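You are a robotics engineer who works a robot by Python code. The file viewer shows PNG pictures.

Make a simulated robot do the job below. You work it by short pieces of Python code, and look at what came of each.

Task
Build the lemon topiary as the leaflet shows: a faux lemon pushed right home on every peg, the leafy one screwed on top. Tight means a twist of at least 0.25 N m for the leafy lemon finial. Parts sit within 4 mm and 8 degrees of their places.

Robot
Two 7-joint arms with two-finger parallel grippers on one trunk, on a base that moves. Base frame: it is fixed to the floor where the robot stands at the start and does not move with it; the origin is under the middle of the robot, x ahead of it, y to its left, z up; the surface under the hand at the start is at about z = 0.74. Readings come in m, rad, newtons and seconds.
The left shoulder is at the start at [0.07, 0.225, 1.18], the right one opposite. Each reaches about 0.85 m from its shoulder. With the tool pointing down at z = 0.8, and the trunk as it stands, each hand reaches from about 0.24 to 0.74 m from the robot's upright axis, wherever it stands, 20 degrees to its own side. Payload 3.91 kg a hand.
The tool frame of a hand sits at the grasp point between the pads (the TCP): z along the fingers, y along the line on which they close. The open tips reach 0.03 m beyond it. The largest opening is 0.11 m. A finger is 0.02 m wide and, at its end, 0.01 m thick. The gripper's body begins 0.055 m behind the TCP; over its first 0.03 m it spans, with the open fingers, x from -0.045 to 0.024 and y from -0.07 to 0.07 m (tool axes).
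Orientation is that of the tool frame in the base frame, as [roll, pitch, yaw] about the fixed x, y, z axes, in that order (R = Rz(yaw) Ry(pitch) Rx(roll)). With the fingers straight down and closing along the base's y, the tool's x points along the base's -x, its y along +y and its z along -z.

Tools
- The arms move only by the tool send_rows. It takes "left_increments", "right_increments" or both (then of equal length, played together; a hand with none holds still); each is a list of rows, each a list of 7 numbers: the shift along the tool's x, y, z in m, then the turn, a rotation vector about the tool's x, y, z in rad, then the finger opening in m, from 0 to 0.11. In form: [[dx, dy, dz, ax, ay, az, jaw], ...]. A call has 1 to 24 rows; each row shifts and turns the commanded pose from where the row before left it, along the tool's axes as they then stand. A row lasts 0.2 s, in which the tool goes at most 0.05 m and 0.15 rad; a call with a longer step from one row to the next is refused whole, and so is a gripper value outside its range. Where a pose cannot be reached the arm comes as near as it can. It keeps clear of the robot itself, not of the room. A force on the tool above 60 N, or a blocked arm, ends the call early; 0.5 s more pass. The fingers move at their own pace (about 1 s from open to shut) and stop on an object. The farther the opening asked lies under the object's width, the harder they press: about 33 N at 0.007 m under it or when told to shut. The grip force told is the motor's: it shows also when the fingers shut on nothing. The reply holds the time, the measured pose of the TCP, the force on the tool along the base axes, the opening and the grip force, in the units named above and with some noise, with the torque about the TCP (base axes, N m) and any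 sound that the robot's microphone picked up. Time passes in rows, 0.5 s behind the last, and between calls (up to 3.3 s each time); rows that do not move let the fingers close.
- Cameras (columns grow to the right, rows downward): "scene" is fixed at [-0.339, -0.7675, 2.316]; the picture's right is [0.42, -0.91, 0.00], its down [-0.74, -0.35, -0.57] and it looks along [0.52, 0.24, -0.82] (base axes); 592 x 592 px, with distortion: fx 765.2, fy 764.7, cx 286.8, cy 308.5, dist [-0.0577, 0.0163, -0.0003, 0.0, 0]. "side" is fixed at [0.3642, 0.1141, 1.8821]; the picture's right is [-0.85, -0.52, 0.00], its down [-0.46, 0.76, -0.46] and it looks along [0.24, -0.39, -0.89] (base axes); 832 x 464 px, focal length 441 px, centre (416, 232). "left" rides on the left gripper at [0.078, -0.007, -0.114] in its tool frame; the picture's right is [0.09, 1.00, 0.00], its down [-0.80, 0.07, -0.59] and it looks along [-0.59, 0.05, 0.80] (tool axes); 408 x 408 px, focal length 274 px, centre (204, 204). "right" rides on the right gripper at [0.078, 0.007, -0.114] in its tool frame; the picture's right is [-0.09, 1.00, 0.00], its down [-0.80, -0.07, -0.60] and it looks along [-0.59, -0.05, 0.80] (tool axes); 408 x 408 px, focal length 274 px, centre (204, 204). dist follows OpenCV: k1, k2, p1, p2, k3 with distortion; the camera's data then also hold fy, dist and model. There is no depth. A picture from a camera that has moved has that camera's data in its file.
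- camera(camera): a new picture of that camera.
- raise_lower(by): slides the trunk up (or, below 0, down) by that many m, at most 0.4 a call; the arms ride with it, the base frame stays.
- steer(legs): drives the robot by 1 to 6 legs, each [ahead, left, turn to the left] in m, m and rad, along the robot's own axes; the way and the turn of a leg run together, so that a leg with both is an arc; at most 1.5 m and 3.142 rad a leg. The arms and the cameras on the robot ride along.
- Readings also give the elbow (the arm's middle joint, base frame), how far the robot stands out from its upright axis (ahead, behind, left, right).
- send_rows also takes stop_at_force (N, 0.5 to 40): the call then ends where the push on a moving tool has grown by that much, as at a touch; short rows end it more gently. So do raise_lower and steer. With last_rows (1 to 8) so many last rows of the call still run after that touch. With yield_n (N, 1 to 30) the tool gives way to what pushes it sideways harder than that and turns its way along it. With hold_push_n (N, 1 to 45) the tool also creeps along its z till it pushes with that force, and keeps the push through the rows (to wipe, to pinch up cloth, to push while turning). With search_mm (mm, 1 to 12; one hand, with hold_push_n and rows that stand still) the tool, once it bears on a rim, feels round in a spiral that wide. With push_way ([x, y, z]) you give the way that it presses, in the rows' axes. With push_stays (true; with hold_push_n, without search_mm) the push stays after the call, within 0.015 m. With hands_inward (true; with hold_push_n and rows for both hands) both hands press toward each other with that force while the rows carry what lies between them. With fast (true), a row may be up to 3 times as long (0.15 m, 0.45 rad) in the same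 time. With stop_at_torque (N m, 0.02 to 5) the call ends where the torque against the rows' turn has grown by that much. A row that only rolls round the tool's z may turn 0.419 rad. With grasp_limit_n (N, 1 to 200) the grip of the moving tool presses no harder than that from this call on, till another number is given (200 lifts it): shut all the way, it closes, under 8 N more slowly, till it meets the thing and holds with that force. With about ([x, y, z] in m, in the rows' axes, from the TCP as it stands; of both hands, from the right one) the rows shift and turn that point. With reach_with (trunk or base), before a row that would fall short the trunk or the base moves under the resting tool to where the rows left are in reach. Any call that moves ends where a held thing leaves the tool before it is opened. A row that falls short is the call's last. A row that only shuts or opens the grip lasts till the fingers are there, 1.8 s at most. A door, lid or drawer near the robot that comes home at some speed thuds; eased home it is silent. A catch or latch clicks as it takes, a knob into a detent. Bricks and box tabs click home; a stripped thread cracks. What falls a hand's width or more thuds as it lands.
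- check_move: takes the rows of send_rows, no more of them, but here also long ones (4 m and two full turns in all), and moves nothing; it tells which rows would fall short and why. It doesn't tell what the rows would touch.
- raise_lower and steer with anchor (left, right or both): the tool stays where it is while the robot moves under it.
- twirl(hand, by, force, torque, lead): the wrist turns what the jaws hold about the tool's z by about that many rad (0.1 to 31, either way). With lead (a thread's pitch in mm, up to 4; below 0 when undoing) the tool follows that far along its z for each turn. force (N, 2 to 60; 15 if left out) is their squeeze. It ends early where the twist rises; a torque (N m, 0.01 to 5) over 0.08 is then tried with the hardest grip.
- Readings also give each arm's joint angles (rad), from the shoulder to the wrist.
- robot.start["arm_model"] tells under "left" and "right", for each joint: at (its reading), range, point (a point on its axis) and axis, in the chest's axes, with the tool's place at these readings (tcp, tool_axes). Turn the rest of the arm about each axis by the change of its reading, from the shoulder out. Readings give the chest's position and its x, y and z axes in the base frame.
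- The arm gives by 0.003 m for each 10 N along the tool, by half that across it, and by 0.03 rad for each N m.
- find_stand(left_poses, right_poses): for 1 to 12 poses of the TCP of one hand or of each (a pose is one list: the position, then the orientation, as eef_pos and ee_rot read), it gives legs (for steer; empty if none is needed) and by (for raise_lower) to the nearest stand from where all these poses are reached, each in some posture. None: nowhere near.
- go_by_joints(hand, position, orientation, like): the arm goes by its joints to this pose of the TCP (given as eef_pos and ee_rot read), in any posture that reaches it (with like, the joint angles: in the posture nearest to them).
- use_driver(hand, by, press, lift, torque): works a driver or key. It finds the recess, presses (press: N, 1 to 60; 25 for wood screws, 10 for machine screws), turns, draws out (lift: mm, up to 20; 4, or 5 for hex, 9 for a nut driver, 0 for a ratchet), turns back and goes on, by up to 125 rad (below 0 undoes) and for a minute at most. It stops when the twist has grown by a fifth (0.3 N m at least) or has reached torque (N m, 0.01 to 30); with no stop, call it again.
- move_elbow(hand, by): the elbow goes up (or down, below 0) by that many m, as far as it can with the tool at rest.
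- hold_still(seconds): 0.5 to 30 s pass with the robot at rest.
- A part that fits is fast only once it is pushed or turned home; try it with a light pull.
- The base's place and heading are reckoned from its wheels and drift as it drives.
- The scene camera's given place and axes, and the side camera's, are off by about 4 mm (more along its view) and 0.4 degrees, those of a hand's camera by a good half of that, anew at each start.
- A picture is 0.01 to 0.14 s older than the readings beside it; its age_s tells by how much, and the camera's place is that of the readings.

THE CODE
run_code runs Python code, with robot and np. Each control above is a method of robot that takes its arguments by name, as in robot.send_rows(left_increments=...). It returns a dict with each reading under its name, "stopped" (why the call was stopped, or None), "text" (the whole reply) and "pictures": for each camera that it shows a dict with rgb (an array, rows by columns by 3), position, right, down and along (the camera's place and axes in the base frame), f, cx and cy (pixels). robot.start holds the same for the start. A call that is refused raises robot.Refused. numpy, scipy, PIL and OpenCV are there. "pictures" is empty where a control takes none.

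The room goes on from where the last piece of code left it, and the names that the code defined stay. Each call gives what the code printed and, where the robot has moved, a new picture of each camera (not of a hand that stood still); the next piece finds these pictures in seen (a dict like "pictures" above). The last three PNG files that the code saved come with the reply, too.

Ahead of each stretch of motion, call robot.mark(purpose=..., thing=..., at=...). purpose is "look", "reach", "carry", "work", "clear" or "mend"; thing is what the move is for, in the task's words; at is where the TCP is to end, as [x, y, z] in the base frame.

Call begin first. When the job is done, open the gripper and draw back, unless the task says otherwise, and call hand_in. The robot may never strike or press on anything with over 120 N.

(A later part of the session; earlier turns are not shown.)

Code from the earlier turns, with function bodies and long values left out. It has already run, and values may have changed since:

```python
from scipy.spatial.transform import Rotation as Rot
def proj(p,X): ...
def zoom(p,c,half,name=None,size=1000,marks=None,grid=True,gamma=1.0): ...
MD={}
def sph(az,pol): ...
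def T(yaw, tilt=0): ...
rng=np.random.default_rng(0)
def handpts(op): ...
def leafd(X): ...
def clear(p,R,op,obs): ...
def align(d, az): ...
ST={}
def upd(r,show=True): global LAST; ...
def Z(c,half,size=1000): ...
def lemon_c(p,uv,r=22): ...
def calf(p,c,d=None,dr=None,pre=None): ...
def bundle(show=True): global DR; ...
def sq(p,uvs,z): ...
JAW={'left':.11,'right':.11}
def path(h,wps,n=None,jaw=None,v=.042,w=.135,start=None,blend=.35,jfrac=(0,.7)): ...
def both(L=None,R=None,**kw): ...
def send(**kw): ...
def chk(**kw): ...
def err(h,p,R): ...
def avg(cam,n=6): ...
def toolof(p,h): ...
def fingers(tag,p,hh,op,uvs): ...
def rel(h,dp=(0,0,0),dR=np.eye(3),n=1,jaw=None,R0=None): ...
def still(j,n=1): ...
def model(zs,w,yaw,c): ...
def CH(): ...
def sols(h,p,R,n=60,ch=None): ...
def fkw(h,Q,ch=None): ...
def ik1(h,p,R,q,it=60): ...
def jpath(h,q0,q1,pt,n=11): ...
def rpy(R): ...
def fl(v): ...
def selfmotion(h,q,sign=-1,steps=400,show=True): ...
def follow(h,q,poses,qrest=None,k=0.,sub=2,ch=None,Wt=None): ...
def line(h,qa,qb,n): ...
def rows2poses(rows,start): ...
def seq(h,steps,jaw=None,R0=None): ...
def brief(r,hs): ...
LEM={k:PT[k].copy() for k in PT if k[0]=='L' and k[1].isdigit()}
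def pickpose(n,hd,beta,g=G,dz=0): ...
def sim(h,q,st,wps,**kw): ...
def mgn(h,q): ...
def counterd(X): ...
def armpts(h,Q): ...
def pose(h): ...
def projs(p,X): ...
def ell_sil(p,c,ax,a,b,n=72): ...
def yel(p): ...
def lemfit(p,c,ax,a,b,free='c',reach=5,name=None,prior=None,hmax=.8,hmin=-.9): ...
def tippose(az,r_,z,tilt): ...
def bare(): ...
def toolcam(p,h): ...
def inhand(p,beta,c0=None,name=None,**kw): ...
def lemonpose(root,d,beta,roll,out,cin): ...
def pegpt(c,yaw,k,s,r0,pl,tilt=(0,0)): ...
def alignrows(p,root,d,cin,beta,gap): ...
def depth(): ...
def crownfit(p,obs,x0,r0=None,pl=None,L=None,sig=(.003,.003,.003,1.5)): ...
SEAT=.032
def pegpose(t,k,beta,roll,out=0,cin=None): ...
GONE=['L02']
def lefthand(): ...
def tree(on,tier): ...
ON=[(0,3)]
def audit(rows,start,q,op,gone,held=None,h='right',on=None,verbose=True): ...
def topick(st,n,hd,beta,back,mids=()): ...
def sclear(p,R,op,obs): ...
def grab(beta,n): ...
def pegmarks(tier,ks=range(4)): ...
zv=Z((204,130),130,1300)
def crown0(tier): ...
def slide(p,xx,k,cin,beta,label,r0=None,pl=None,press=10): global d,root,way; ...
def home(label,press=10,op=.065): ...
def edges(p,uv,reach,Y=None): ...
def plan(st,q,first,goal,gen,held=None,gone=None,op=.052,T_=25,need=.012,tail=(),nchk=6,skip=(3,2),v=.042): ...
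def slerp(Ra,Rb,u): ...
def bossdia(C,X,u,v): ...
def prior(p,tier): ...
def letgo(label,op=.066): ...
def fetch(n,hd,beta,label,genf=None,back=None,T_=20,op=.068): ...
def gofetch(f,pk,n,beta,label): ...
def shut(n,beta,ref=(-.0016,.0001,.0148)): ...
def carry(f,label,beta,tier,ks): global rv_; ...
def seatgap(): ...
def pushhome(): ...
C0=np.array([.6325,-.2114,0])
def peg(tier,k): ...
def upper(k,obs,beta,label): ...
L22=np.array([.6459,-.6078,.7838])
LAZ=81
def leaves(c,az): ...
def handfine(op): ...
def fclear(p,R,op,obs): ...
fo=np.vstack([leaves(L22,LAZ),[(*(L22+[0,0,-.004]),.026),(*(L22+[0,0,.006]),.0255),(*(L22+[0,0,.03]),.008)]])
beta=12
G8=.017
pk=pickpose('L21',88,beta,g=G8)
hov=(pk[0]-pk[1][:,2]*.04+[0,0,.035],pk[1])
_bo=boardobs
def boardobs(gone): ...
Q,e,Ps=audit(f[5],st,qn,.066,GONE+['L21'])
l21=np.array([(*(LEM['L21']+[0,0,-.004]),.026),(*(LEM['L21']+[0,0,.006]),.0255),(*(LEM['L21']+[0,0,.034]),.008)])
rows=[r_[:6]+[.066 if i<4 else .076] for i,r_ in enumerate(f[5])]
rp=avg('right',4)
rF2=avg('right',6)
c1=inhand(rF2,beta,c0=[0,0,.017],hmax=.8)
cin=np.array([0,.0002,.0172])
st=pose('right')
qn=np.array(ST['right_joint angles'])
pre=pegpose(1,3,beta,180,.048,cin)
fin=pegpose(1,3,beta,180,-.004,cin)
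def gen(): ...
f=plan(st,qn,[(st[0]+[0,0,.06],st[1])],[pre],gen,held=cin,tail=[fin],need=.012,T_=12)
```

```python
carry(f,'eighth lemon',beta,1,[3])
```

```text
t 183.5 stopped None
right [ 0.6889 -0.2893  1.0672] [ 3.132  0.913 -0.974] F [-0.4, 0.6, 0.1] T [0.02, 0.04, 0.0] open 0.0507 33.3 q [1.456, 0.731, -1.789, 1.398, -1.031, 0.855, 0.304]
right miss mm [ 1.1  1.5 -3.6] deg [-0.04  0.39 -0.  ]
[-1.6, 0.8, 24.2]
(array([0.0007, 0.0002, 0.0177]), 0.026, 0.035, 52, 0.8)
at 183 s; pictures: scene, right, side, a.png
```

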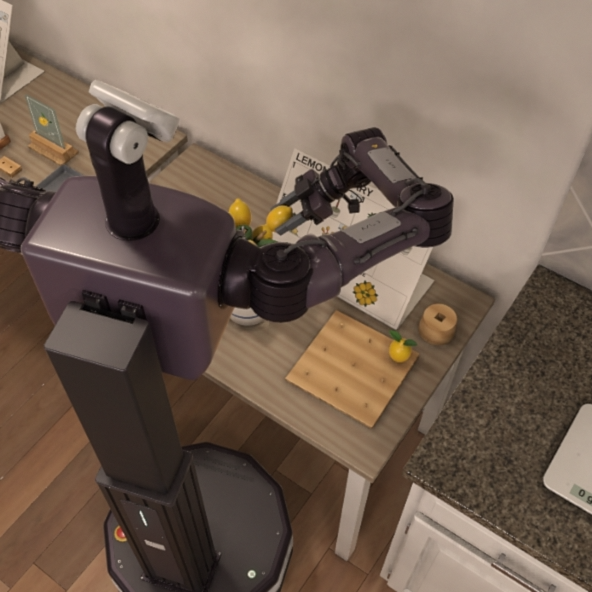

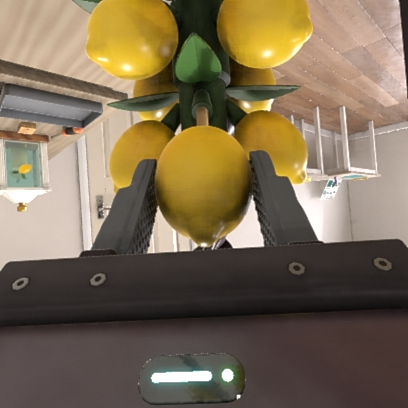

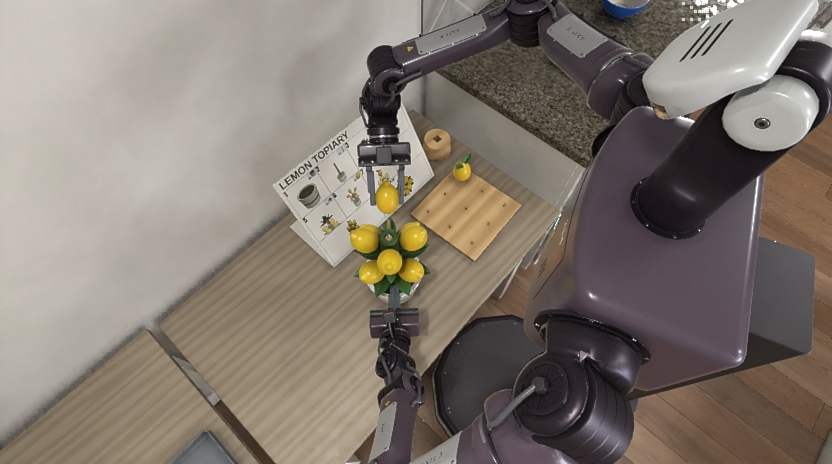

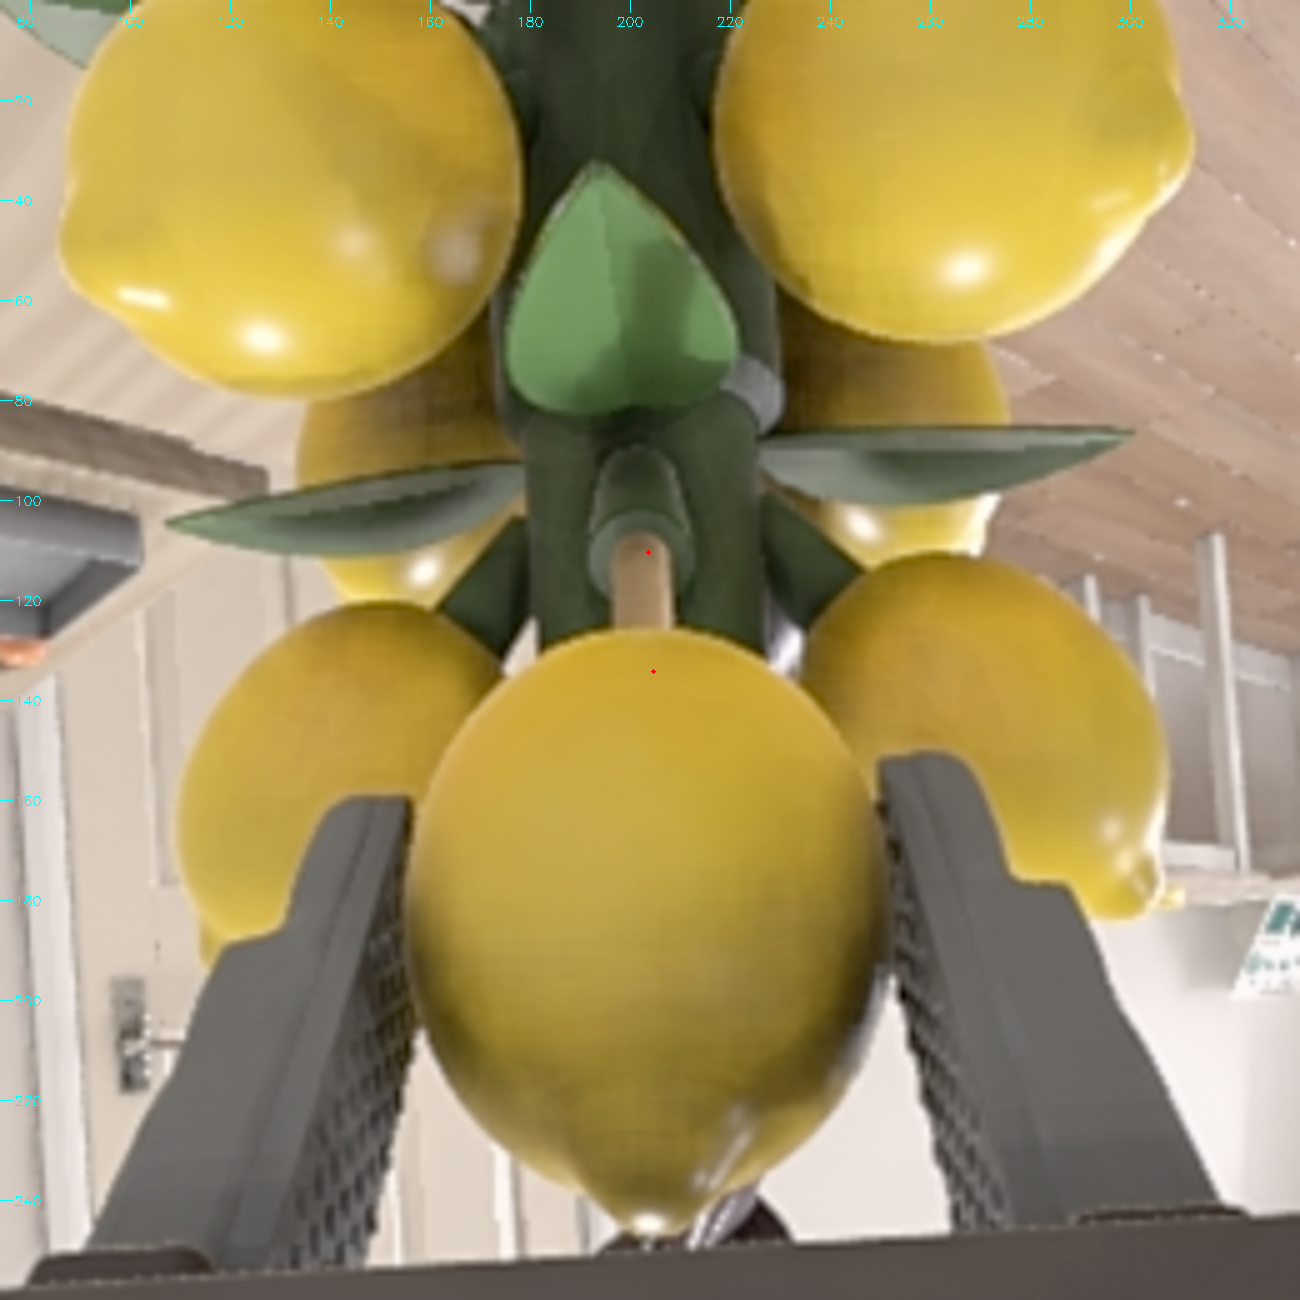

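```python
cin=np.array([.0008,.0002,.0172])
upper(3,[(3,0,zv(642,555))],beta,'lemon onto the far right upper peg')
```

```text
[ 0.6323 -0.2115  0.999  34.6   ] [ 0.633  -0.2109  0.9992 34.9252] [ 0.1 -0.1  0.5  0.4  0.2  0.3]
mouth: along 14.7 off axis [ 2.6 -0.3 -0.6] turn [ 0.   0.2 -0. ]
t 186.3 stopped stopped in row 9 (right hand): the force on the tool changed by as much as was asked; the commanded pose now lies on the row's line, as far along as the tool got
right [ 0.6688 -0.2629  1.0371] [-3.136  0.91  -0.964] F [0.4, -0.3, 0.1] T [0.02, -0.02, 0.04] open 0.0507 32.9 q [1.367, 0.702, -1.758, 1.428, -0.956, 0.764, 0.344]
mouth over the seat, mm 0.4 off [-1.6  1.2  1.6] force along 0.4
t 187.2 stopped None
right [ 0.6699 -0.2619  1.0351] [-3.131  0.914 -0.96 ] F [2.0, -2.7, 10.1] T [0.05, 0.04, 0.02] open 0.0507 33.3 q [1.361, 0.7, -1.756, 1.424, -0.951, 0.766, 0.344]
mouth over the seat, mm -1.1 off [-0.6  1.6  1.4] force along 9.9
left F [-1.6, 1.2, 25.4]
at 187 s; pictures: scene, right, side, a.png
```

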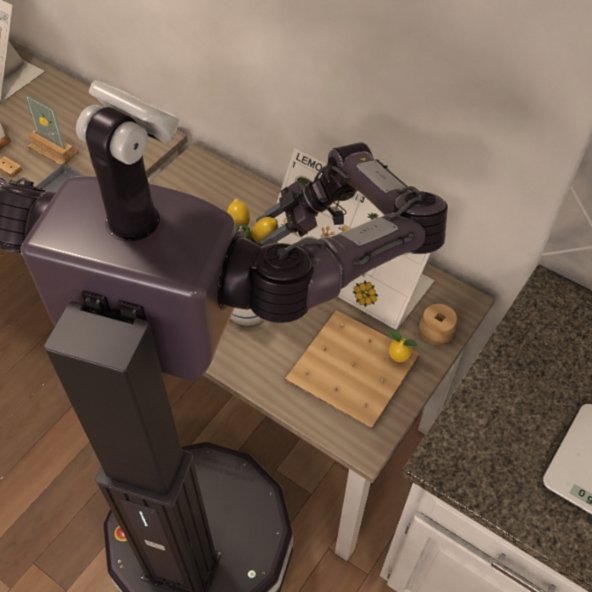

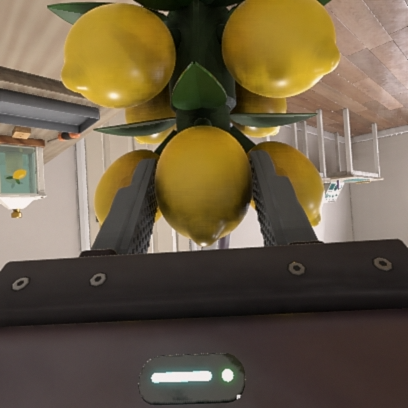

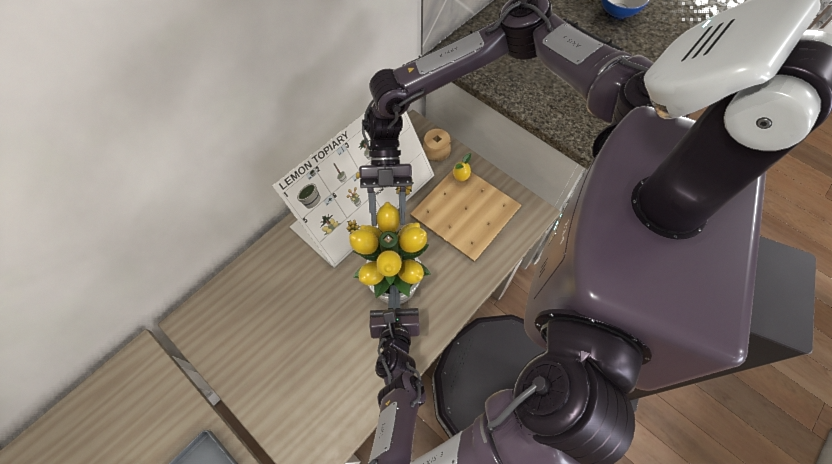

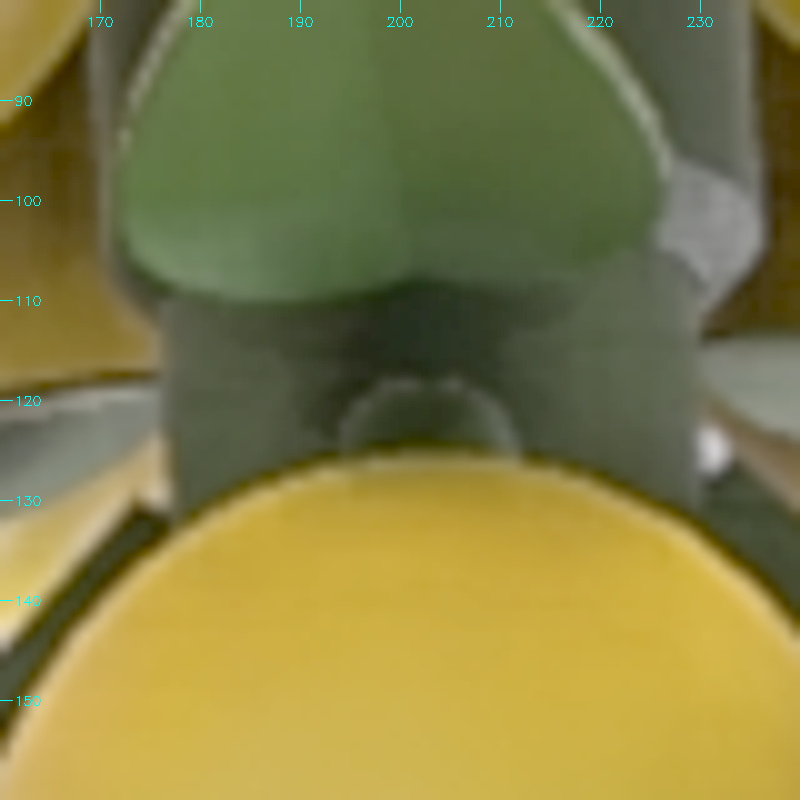

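```python
letgo('eighth lemon',op=.066); ON.append((1,3))
rq=avg('right',6); c2=inhand(rq,beta,c0=[0,0,.0135],hmax=.8); print(c2)
pt,Rt=toolof(rq,'right'); cw=pt+Rt@(c2[0]+[.0002,.0001,-.0005]); r_,d_=peg(1,3); m=cw-r_; print('centre along',m@d_,'off',m-d_*(m@d_))
sd=avg('side',8); zoom(sd,(392,245),55,'a.png',size=1100); sc=avg('scene',8)
zoom(sd,(345,185),75,'b.png',size=1200); zoom(sc,(360,240),85,'c.png',size=1200)
```

```text
t 188.1 stopped None
right [ 0.6686 -0.2626  1.0343] [ 3.135  0.907 -0.974] F [-0.3, 0.3, -0.2] T [0.0, -0.01, 0.01] open 0.0658 0.1 q [1.363, 0.698, -1.758, 1.428, -0.958, 0.761, 0.349]
(array([0.0026, 0.0004, 0.0142]), 0.026, 0.035, 58, 0.35)
centre along 0.03312475191042492 off [ 0.0001 -0.0004 -0.0003]
at 188 s; pictures: scene, right, side, a.png, b.png, c.png
```

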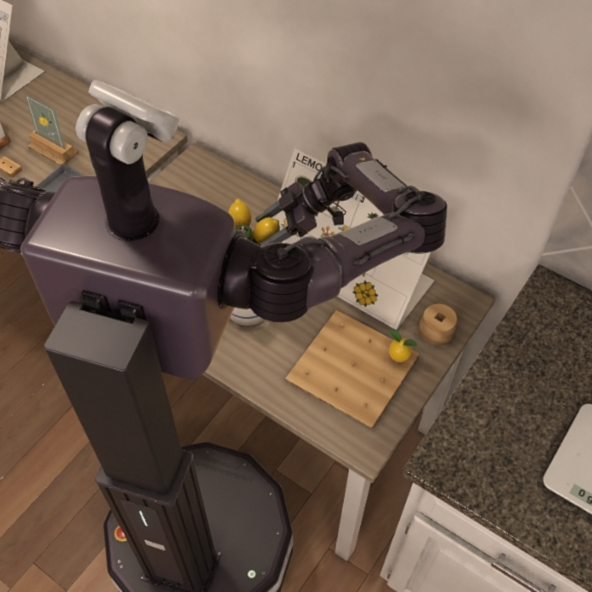

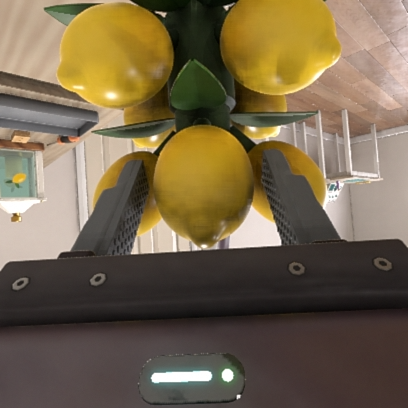

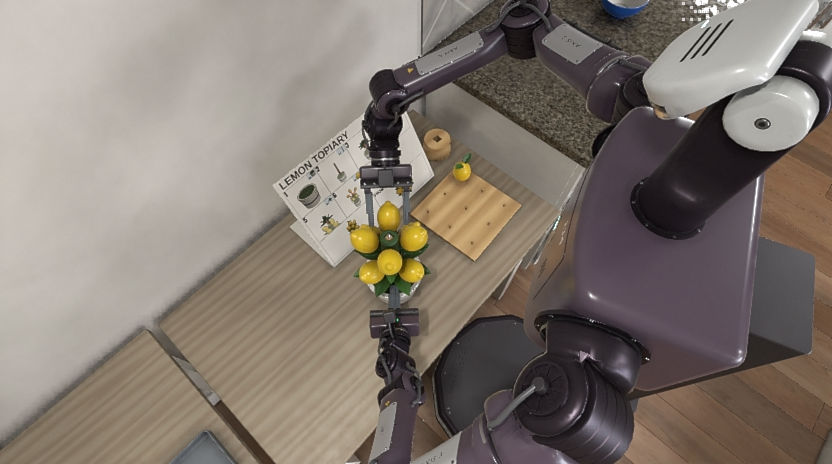

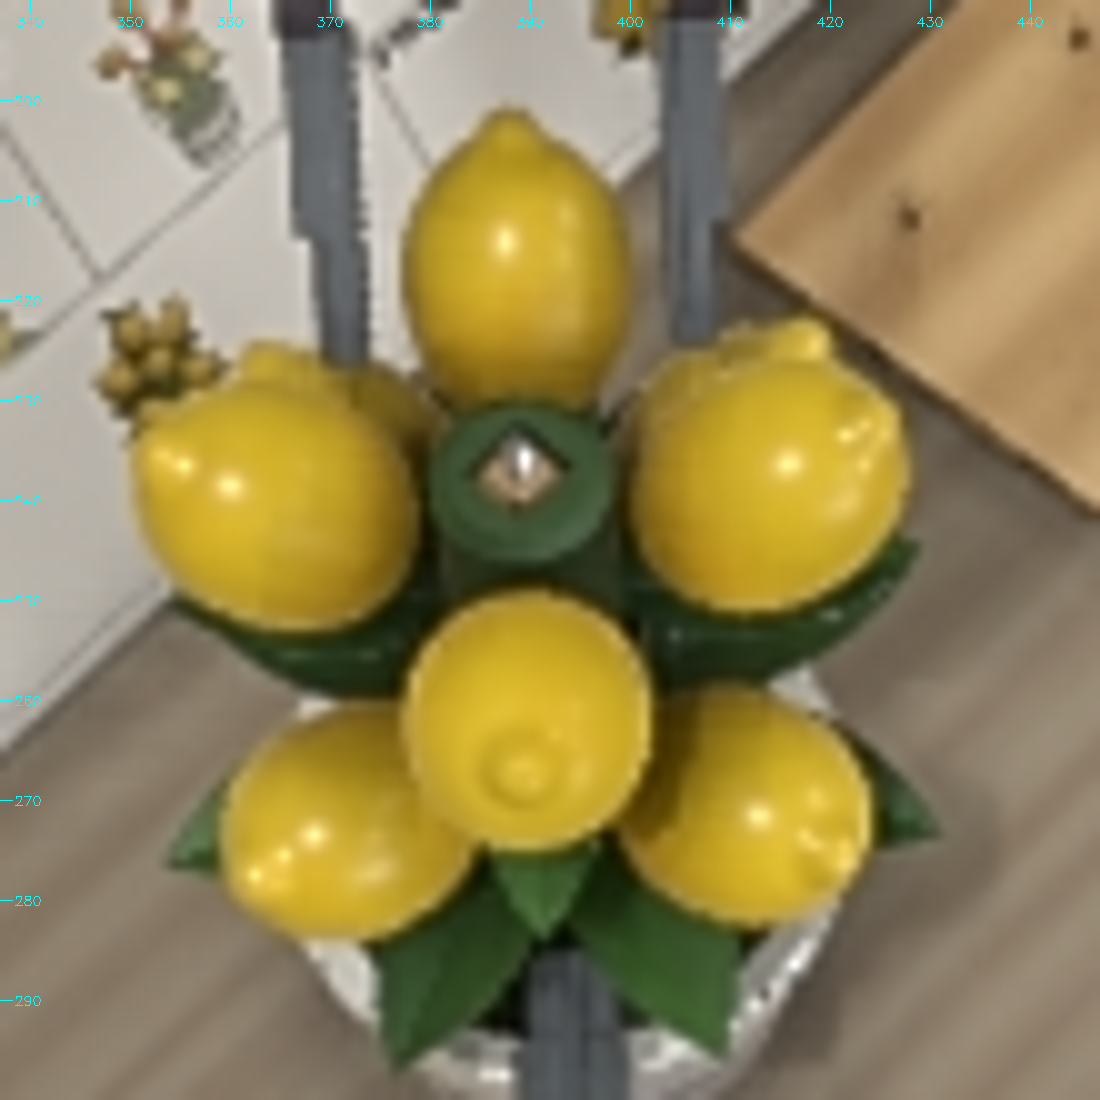

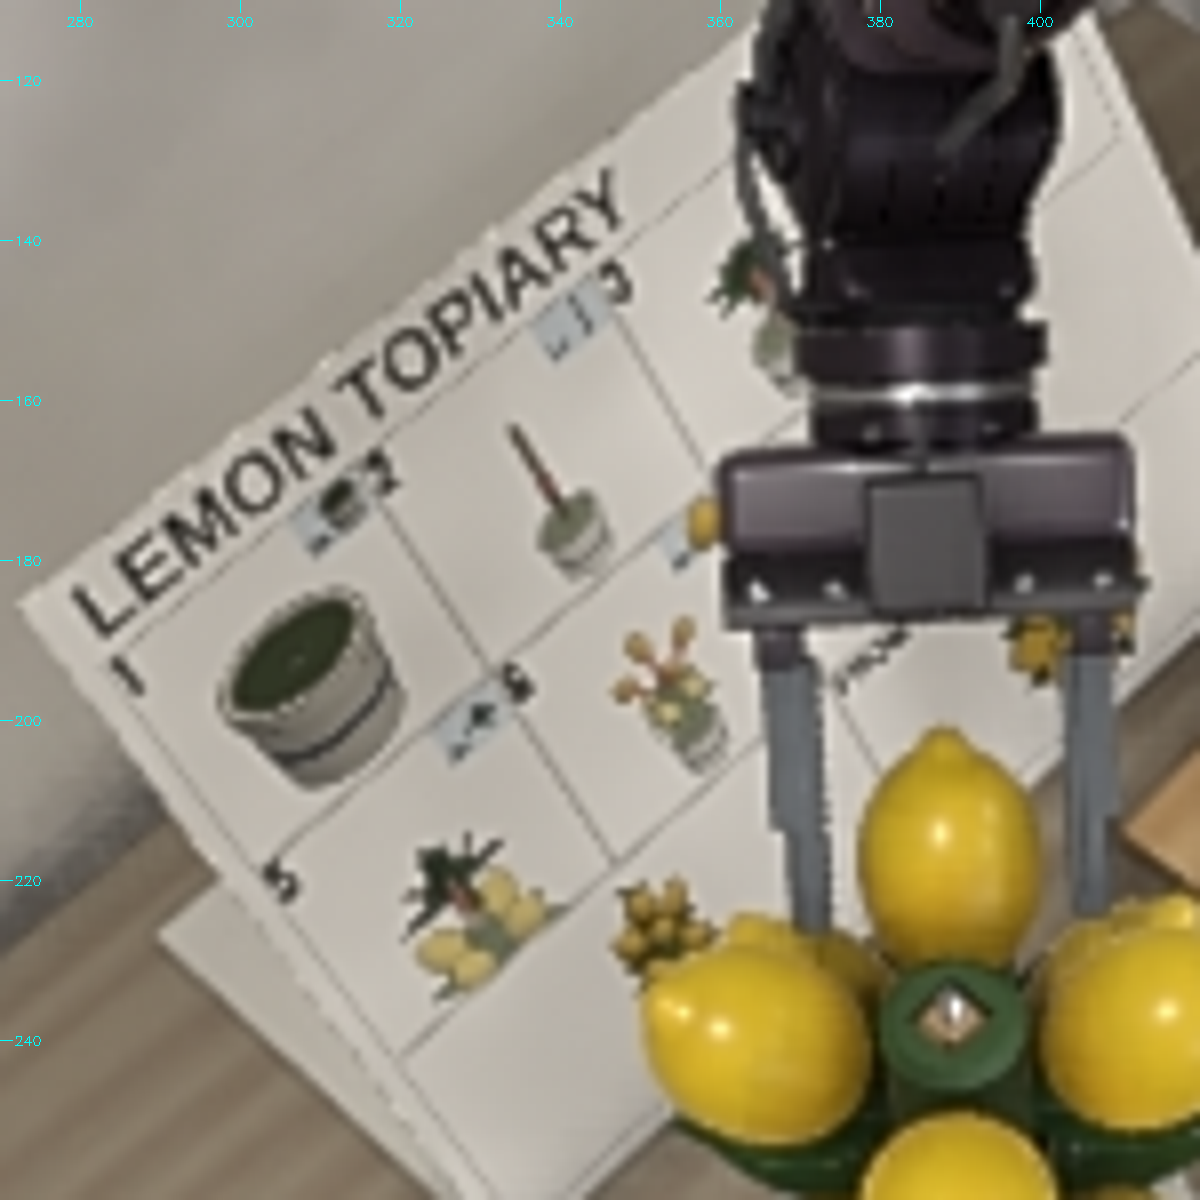

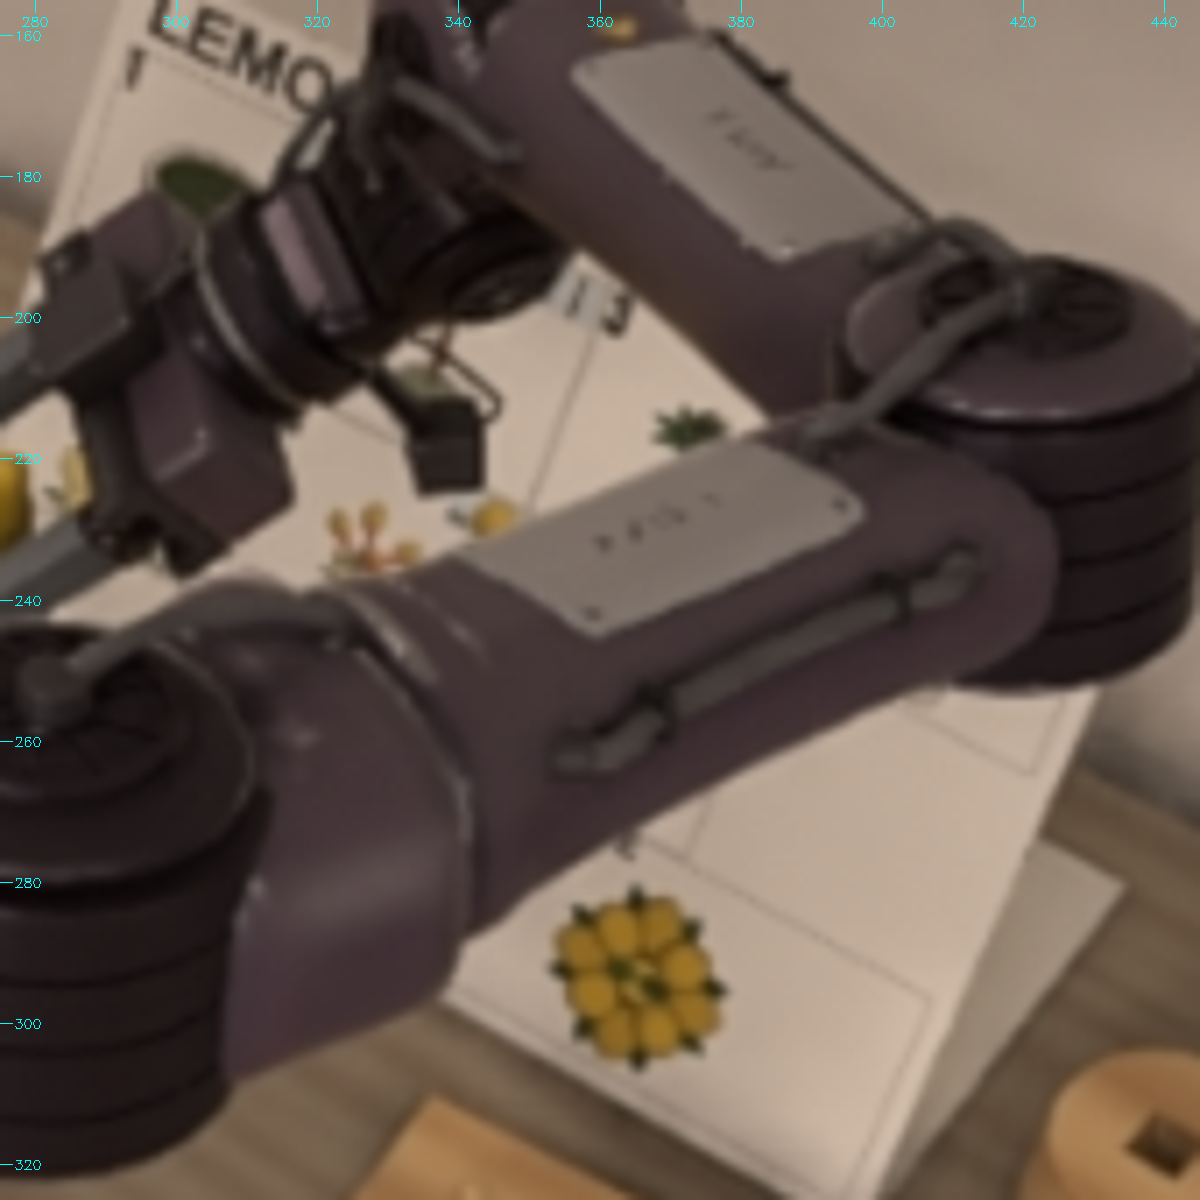

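```python
print('lo',np.round(MD['right']['lo'],2),'hi',np.round(MD['right']['hi'],2),'chest',CH()[0])
GF=.021
for z in (1.089,1.105,1.125):
    print(z); _=sols('right',np.r_[C0[:2],z],T(320,0),n=200)
print('pick'); _=sols('right',L22+[0,0,GF],T(262,0),n=200)
# the finial from the hand picture taken at the eighth lemon
Cq=calf(rF2,'right'); zoom(rF2,(210,100),100,'a.png',size=1200,marks=proj(Cq,[L22+[0,0,.04],L22+sph(81,90)*.036+[0,0,.053],L22+[0,0,.043]]))
```

```text
lo [-1.15 -0.4  -2.57  0.03 -1.47 -2.01 -3.  ] hi [2.97 2.57 2.57 2.51 1.47 2.01 3.  ] chest [ 0.2075 -0.2419  1.3746]
1.089
    0.35 [ 1.92  0.24 -2.05  1.8  -1.12  0.25 -2.35] elbow [ 0.59 -0.47  1.47]
1.105
    0.35 [ 1.97  0.25 -2.05  1.81 -1.12  0.29 -2.34] elbow [ 0.58 -0.47  1.48]
1.125
    0.35 [ 2.02  0.25 -2.04  1.83 -1.12  0.34 -2.33] elbow [ 0.58 -0.48  1.5 ]
pick
    0.51 [-0.01  0.11  0.55  1.35 -0.53 -1.37  1.81] elbow [ 0.32 -0.5   1.08]
    0.45 [ 1.09  1.03 -2.01  1.32 -0.69 -0.04 -2.55] elbow [ 0.48 -0.68  1.29]
    0.4 [ 0.02 -0.    0.55  1.38  0.08 -1.4   1.22] elbow [ 0.33 -0.46  1.08]
    0.22 [ 1.08 -0.18  1.97  1.26  0.96 -0.32 -0.81] elbow [ 0.55 -0.39  1.23]
at 188 s; pictures: a.png
```

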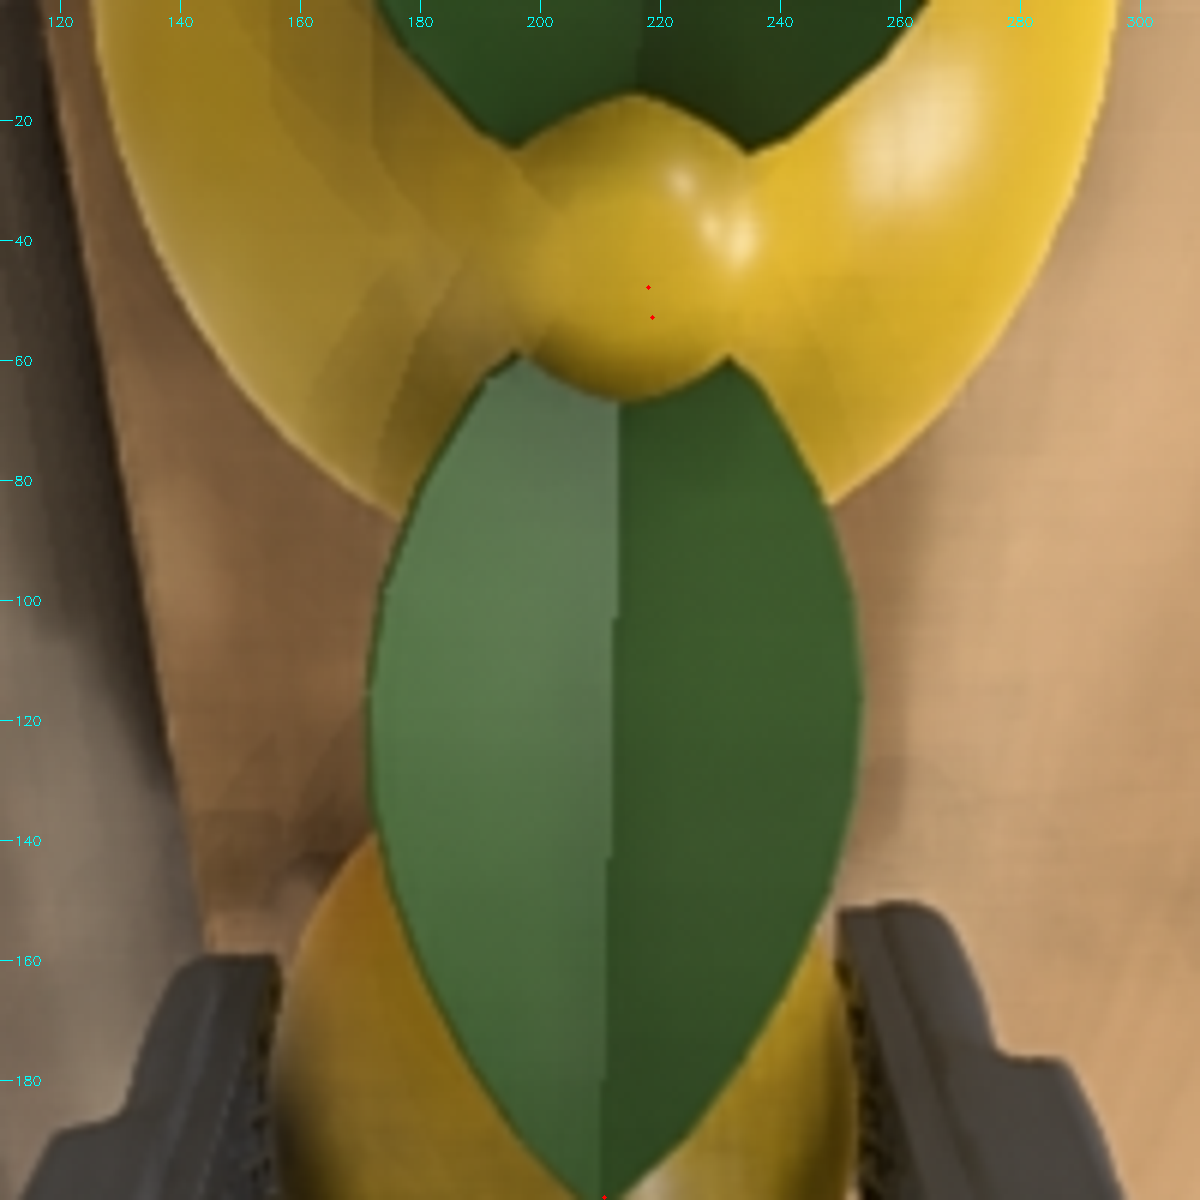

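```python
st=pose('right'); qn=np.array(ST['right_joint angles'])
HF=265; pk=(L22+[0,0,GF],T(HF,0)); hov=(pk[0]+[0,0,.075],pk[1])
def gen():
    return [(np.array([rng.uniform(.58,.68),rng.uniform(-.52,-.40),rng.uniform(.98,1.08)]),T(rng.uniform(170,215),rng.uniform(0,25)))]
JAW['right']=.066
f=plan(st,qn,[(st[0]-st[1][:,2]*.07+[0,0,.005],st[1])],[hov,pk],gen,gone=GONE+['L22'],op=.07,T_=20,need=.016,skip=(3,3),v=.045)
Q,e,Ps=audit(f[5],st,qn,.066,GONE+['L22']); print([ (np.round(w[0],3)) for w in f[4]])
print([round(fclear(p,R,.07,np.vstack([tree(ON,1),fo]))*1000) for p,R in Ps])
```

```text
284 ways
(25, np.float64(0.19), 25) [ 1.38  0.89 -2.53  1.35 -0.46  0.08 -2.35] every row is in reach
25 rows; q [ 1.38  0.89 -2.53  1.35 -0.46  0.08 -2.35] ik 0.0 step 0.19 
  hand [6, 11, 31, 26, 25, 34, 45, 61, 79, 91, 94, 100, 108, 116, 125, 128, 117, 107, 97, 89, 82, 76, 59, 32, 23] left 23 arm 120 counter 176 leaflet 158 
[array([ 0.7  , -0.308,  1.083]), array([ 0.658, -0.517,  0.99 ]), array([ 0.646, -0.608,  0.88 ]), array([ 0.646, -0.608,  0.805])]
[9, 12, 31, 26, 26, 32, 43, 59, 75, 92, 105, 112, 121, 133, 121, 108, 93, 78, 64, 51, 40, 31, 15, 9, 9]
at 188 s; pictures: scene, side
```

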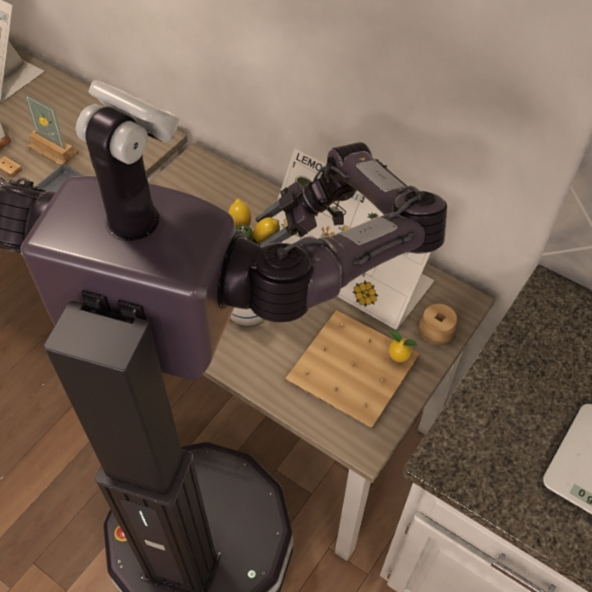

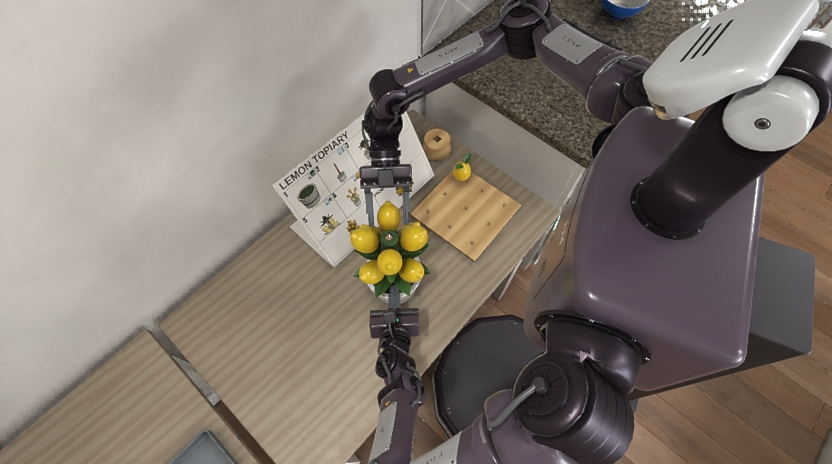

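```python
rows=path('right',f[4],n=24,start=st,v=.045); A=np.array(rows); print(np.linalg.norm(A[:,:3],axis=1).max(),np.linalg.norm(A[:,3:6],axis=1).max())
rows=[r_[:6]+[.066 if i<4 else .074] for i,r_ in enumerate(rows)]
Q,e,Ps=audit(rows,st,qn,.066,GONE+['L22']); c=robot.check_move(right_increments=rows)['text']; print(c[:80])
assert 'every row is in reach' in c and np.linalg.norm(A[:,3:6],axis=1).max()<.15
robot.mark(purpose='reach',thing='leafy lemon finial',at=fl(pk[0]))
r=send(right_increments=rows); err('right',*pk)
rp=avg('right',6); print(inhand(rp,0,c0=[0,0,.021],name='a.png',hmax=.7)); print('expected',(lambda t:t[1].T@(L22-t[0]))(pose('right')))
```

```text
0.04086415598817205 0.13499999999999943
24 rows; q [ 1.38  0.89 -2.53  1.35 -0.46  0.08 -2.35] ik 0.0 step 0.19 
  hand [6, 22, 30, 25, 29, 39, 53, 70, 89, 92, 97, 104, 112, 121, 129, 123, 112, 102, 93, 85, 80, 68, 38, 23] left 23 arm 126 counter 176 leaflet 158 
every row is in reach
t 193.4 stopped None
right [ 0.6463 -0.6075  0.8025] [ 3.137 -0.004  1.481] F [-0.7, 0.1, 0.4] T [-0.01, -0.03, 0.0] open 0.0738 0.1 q [1.192, 0.997, -2.187, 1.335, -0.611, -0.012, -2.519]
right miss mm [-0.3  0.3 -1.7] deg [ 0.19 -0.28 -0.21]
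(array([-0.0006,  0.0009,  0.023 ]), 0.026, 0.035, 61, 0.86)
expected [-0.0004  0.0002  0.0193]
at 193 s; pictures: scene, right, side, a.png
```

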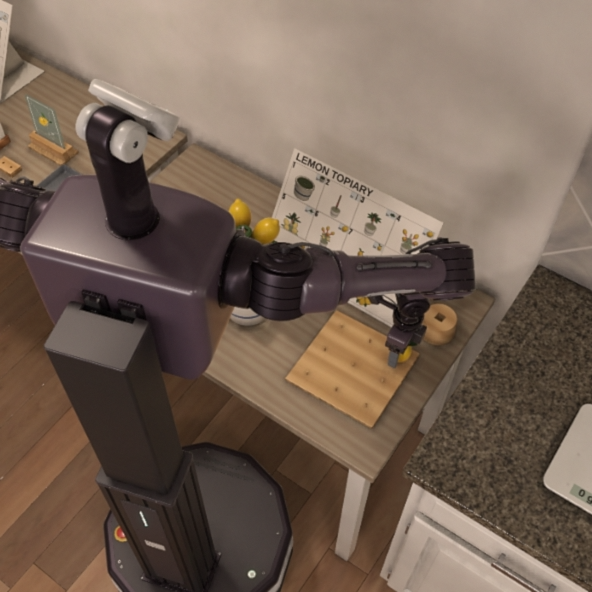

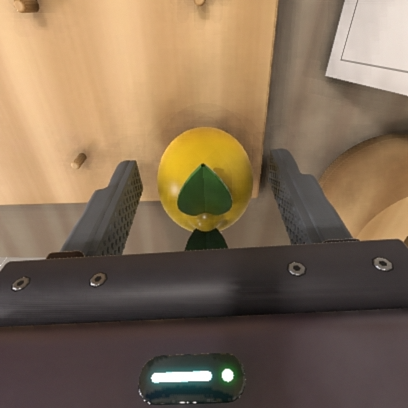

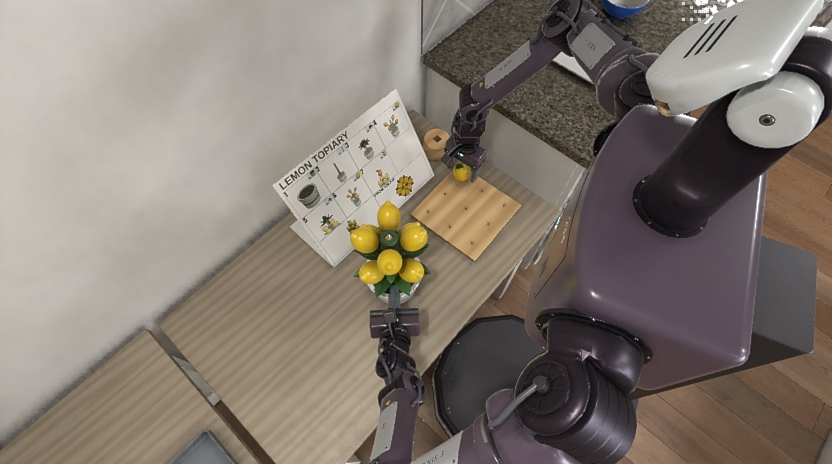

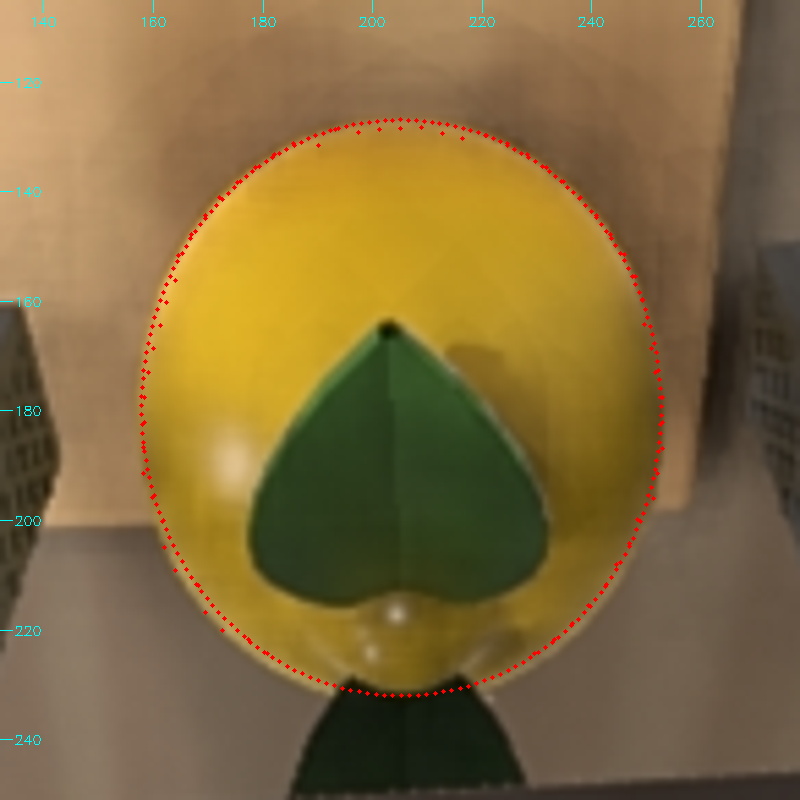

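```python
r=send(right_increments=[[0,.0007,.0015,0,0,0,.06]]+still(.04)); GONE.append('L22')
rp=avg('right',6); cF=inhand(rp,0,c0=[0,0,.021],name='a.png',hmax=.7); print(cF,'expected',(lambda t:t[1].T@(L22-t[0]))(pose('right')))
cin=np.array([0,0,.0205]); ZST=1.047
st=pose('right'); qn=np.array(ST['right_joint angles'])
HS=340; pre=(np.r_[C0[:2],ZST+.02+SEAT+cin[2]]+sph(HS,90)*.018,T(HS,0)); fin=(np.r_[C0[:2],1.089],T(HS,0))
def gen():
    return [(np.array([rng.uniform(.62,.68),rng.uniform(-.42,-.32),rng.uniform(1.09,1.15)]),slerp(st[1],pre[1],rng.uniform(.6,.9)))]
f=plan(st,qn,[(st[0]+[0,0,.06],st[1])],[pre],gen,held=cin,tail=[fin],need=.015,T_=12)
if f: _=audit(f[5],st,qn,.052,GONE,held=cin); print([np.round(w[0],3) for w in f[4]])
```

```text
t 194.2 stopped None
right [ 0.6484 -0.6068  0.8012] [ 3.137 -0.006  1.486] F [0.4, 0.3, 0.3] T [-0.01, -0.01, -0.02] open 0.0507 33.0 q [1.189, 0.988, -2.187, 1.325, -0.609, -0.007, -2.525]
(array([-0.0013,  0.0003,  0.021 ]), 0.026, 0.035, 58, 0.68) expected [-0.0008 -0.0017  0.0177]
241 ways
(16, np.float64(0.13), 21) [ 1.77  0.29 -1.89  1.76 -1.28  0.14 -2.77] every row is in reach
16 rows; q [ 1.83  0.31 -1.86  1.74 -1.32  0.21 -2.82] ik 0.0 step 0.13 
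  hand [28, 52, 75, 91, 112, 133, 126, 126, 105, 75, 56, 50, 45, 46, 38, 35] left 28 arm 192 counter 181 leaflet 160  lemon [168, 159, 160, 187, 197, 169, 140, 114, 95, 75, 57, 46, 29, 18, 17, 15]
[array([ 0.648, -0.607,  0.862]), array([ 0.64 , -0.326,  1.139]), array([ 0.649, -0.218,  1.12 ])]
at 194 s; pictures: scene, right, side, a.png
```

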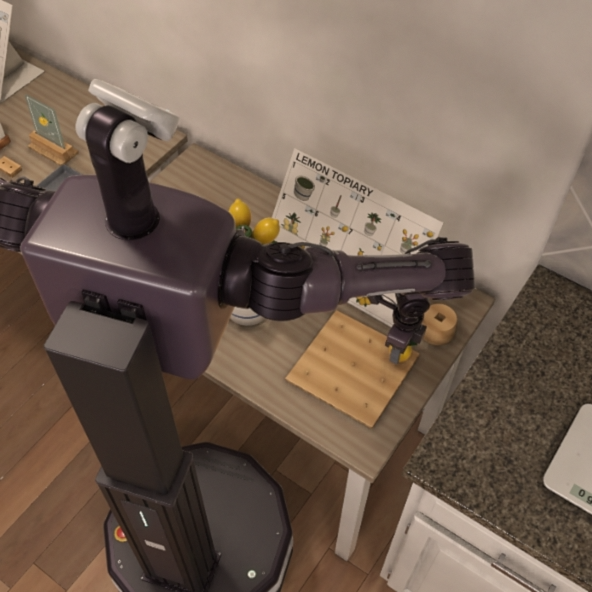

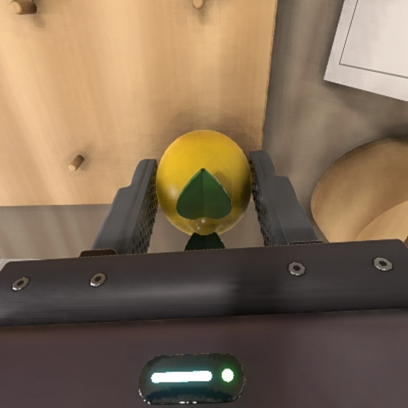

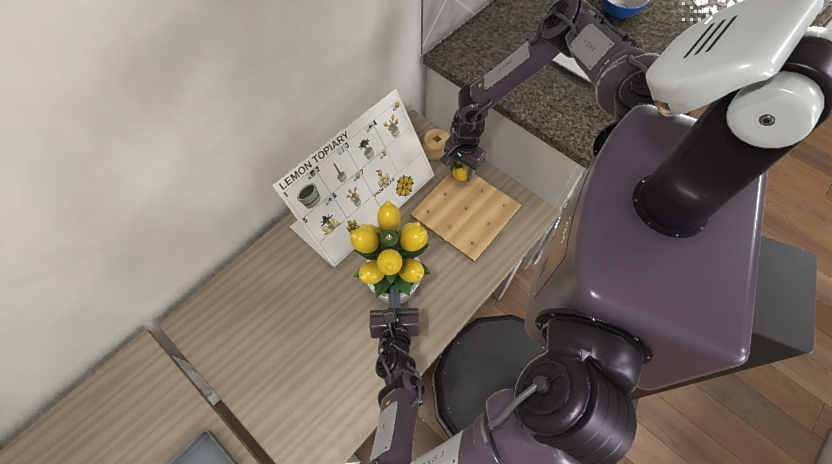

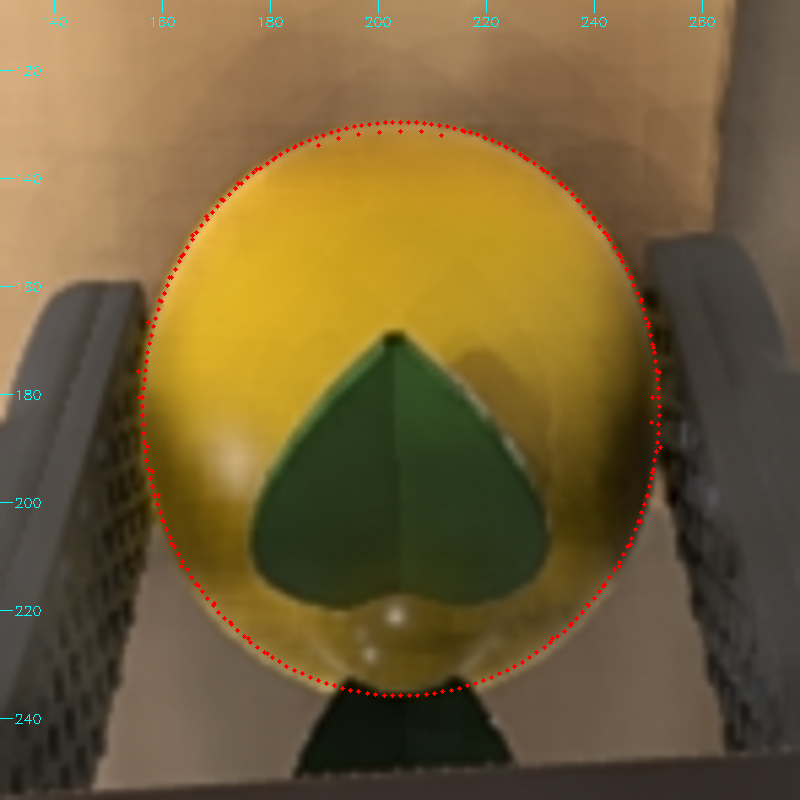

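```python
robot.mark(purpose='carry',thing='leafy lemon finial',at=fl(pre[0]))
r=send(right_increments=f[5]); err('right',*pre); print(r['left_wrist_force'])
rS=avg('right',8); print(inhand(rS,0,c0=[0,0,.021],hmax=.7))
mk=[np.r_[C0[:2],ZST]]+[np.r_[C0[:2],1.036]+sph(a,90)*.019 for a in range(0,360,15)]
zoom(rS,(204,120),60,'a.png',size=1200,marks=proj(calf(rS,'right'),mk),gamma=.7)
```

```text
t 198.5 stopped None
right [ 0.6512 -0.2173  1.1185] [-3.136 -0.001  2.788] F [-0.8, 0.6, -0.4] T [0.02, -0.01, -0.01] open 0.0506 33.0 q [1.953, 0.272, -1.998, 1.763, -1.19, 0.304, -2.761]
right miss mm [ 2.5 -0.1 -1. ] deg [-0.27  0.26 -0.28]
[-0.6, -0.1, 24.4]
(array([-0.0009,  0.0001,  0.0205]), 0.026, 0.035, 56, 0.68)
at 199 s; pictures: scene, right, side, a.png
```

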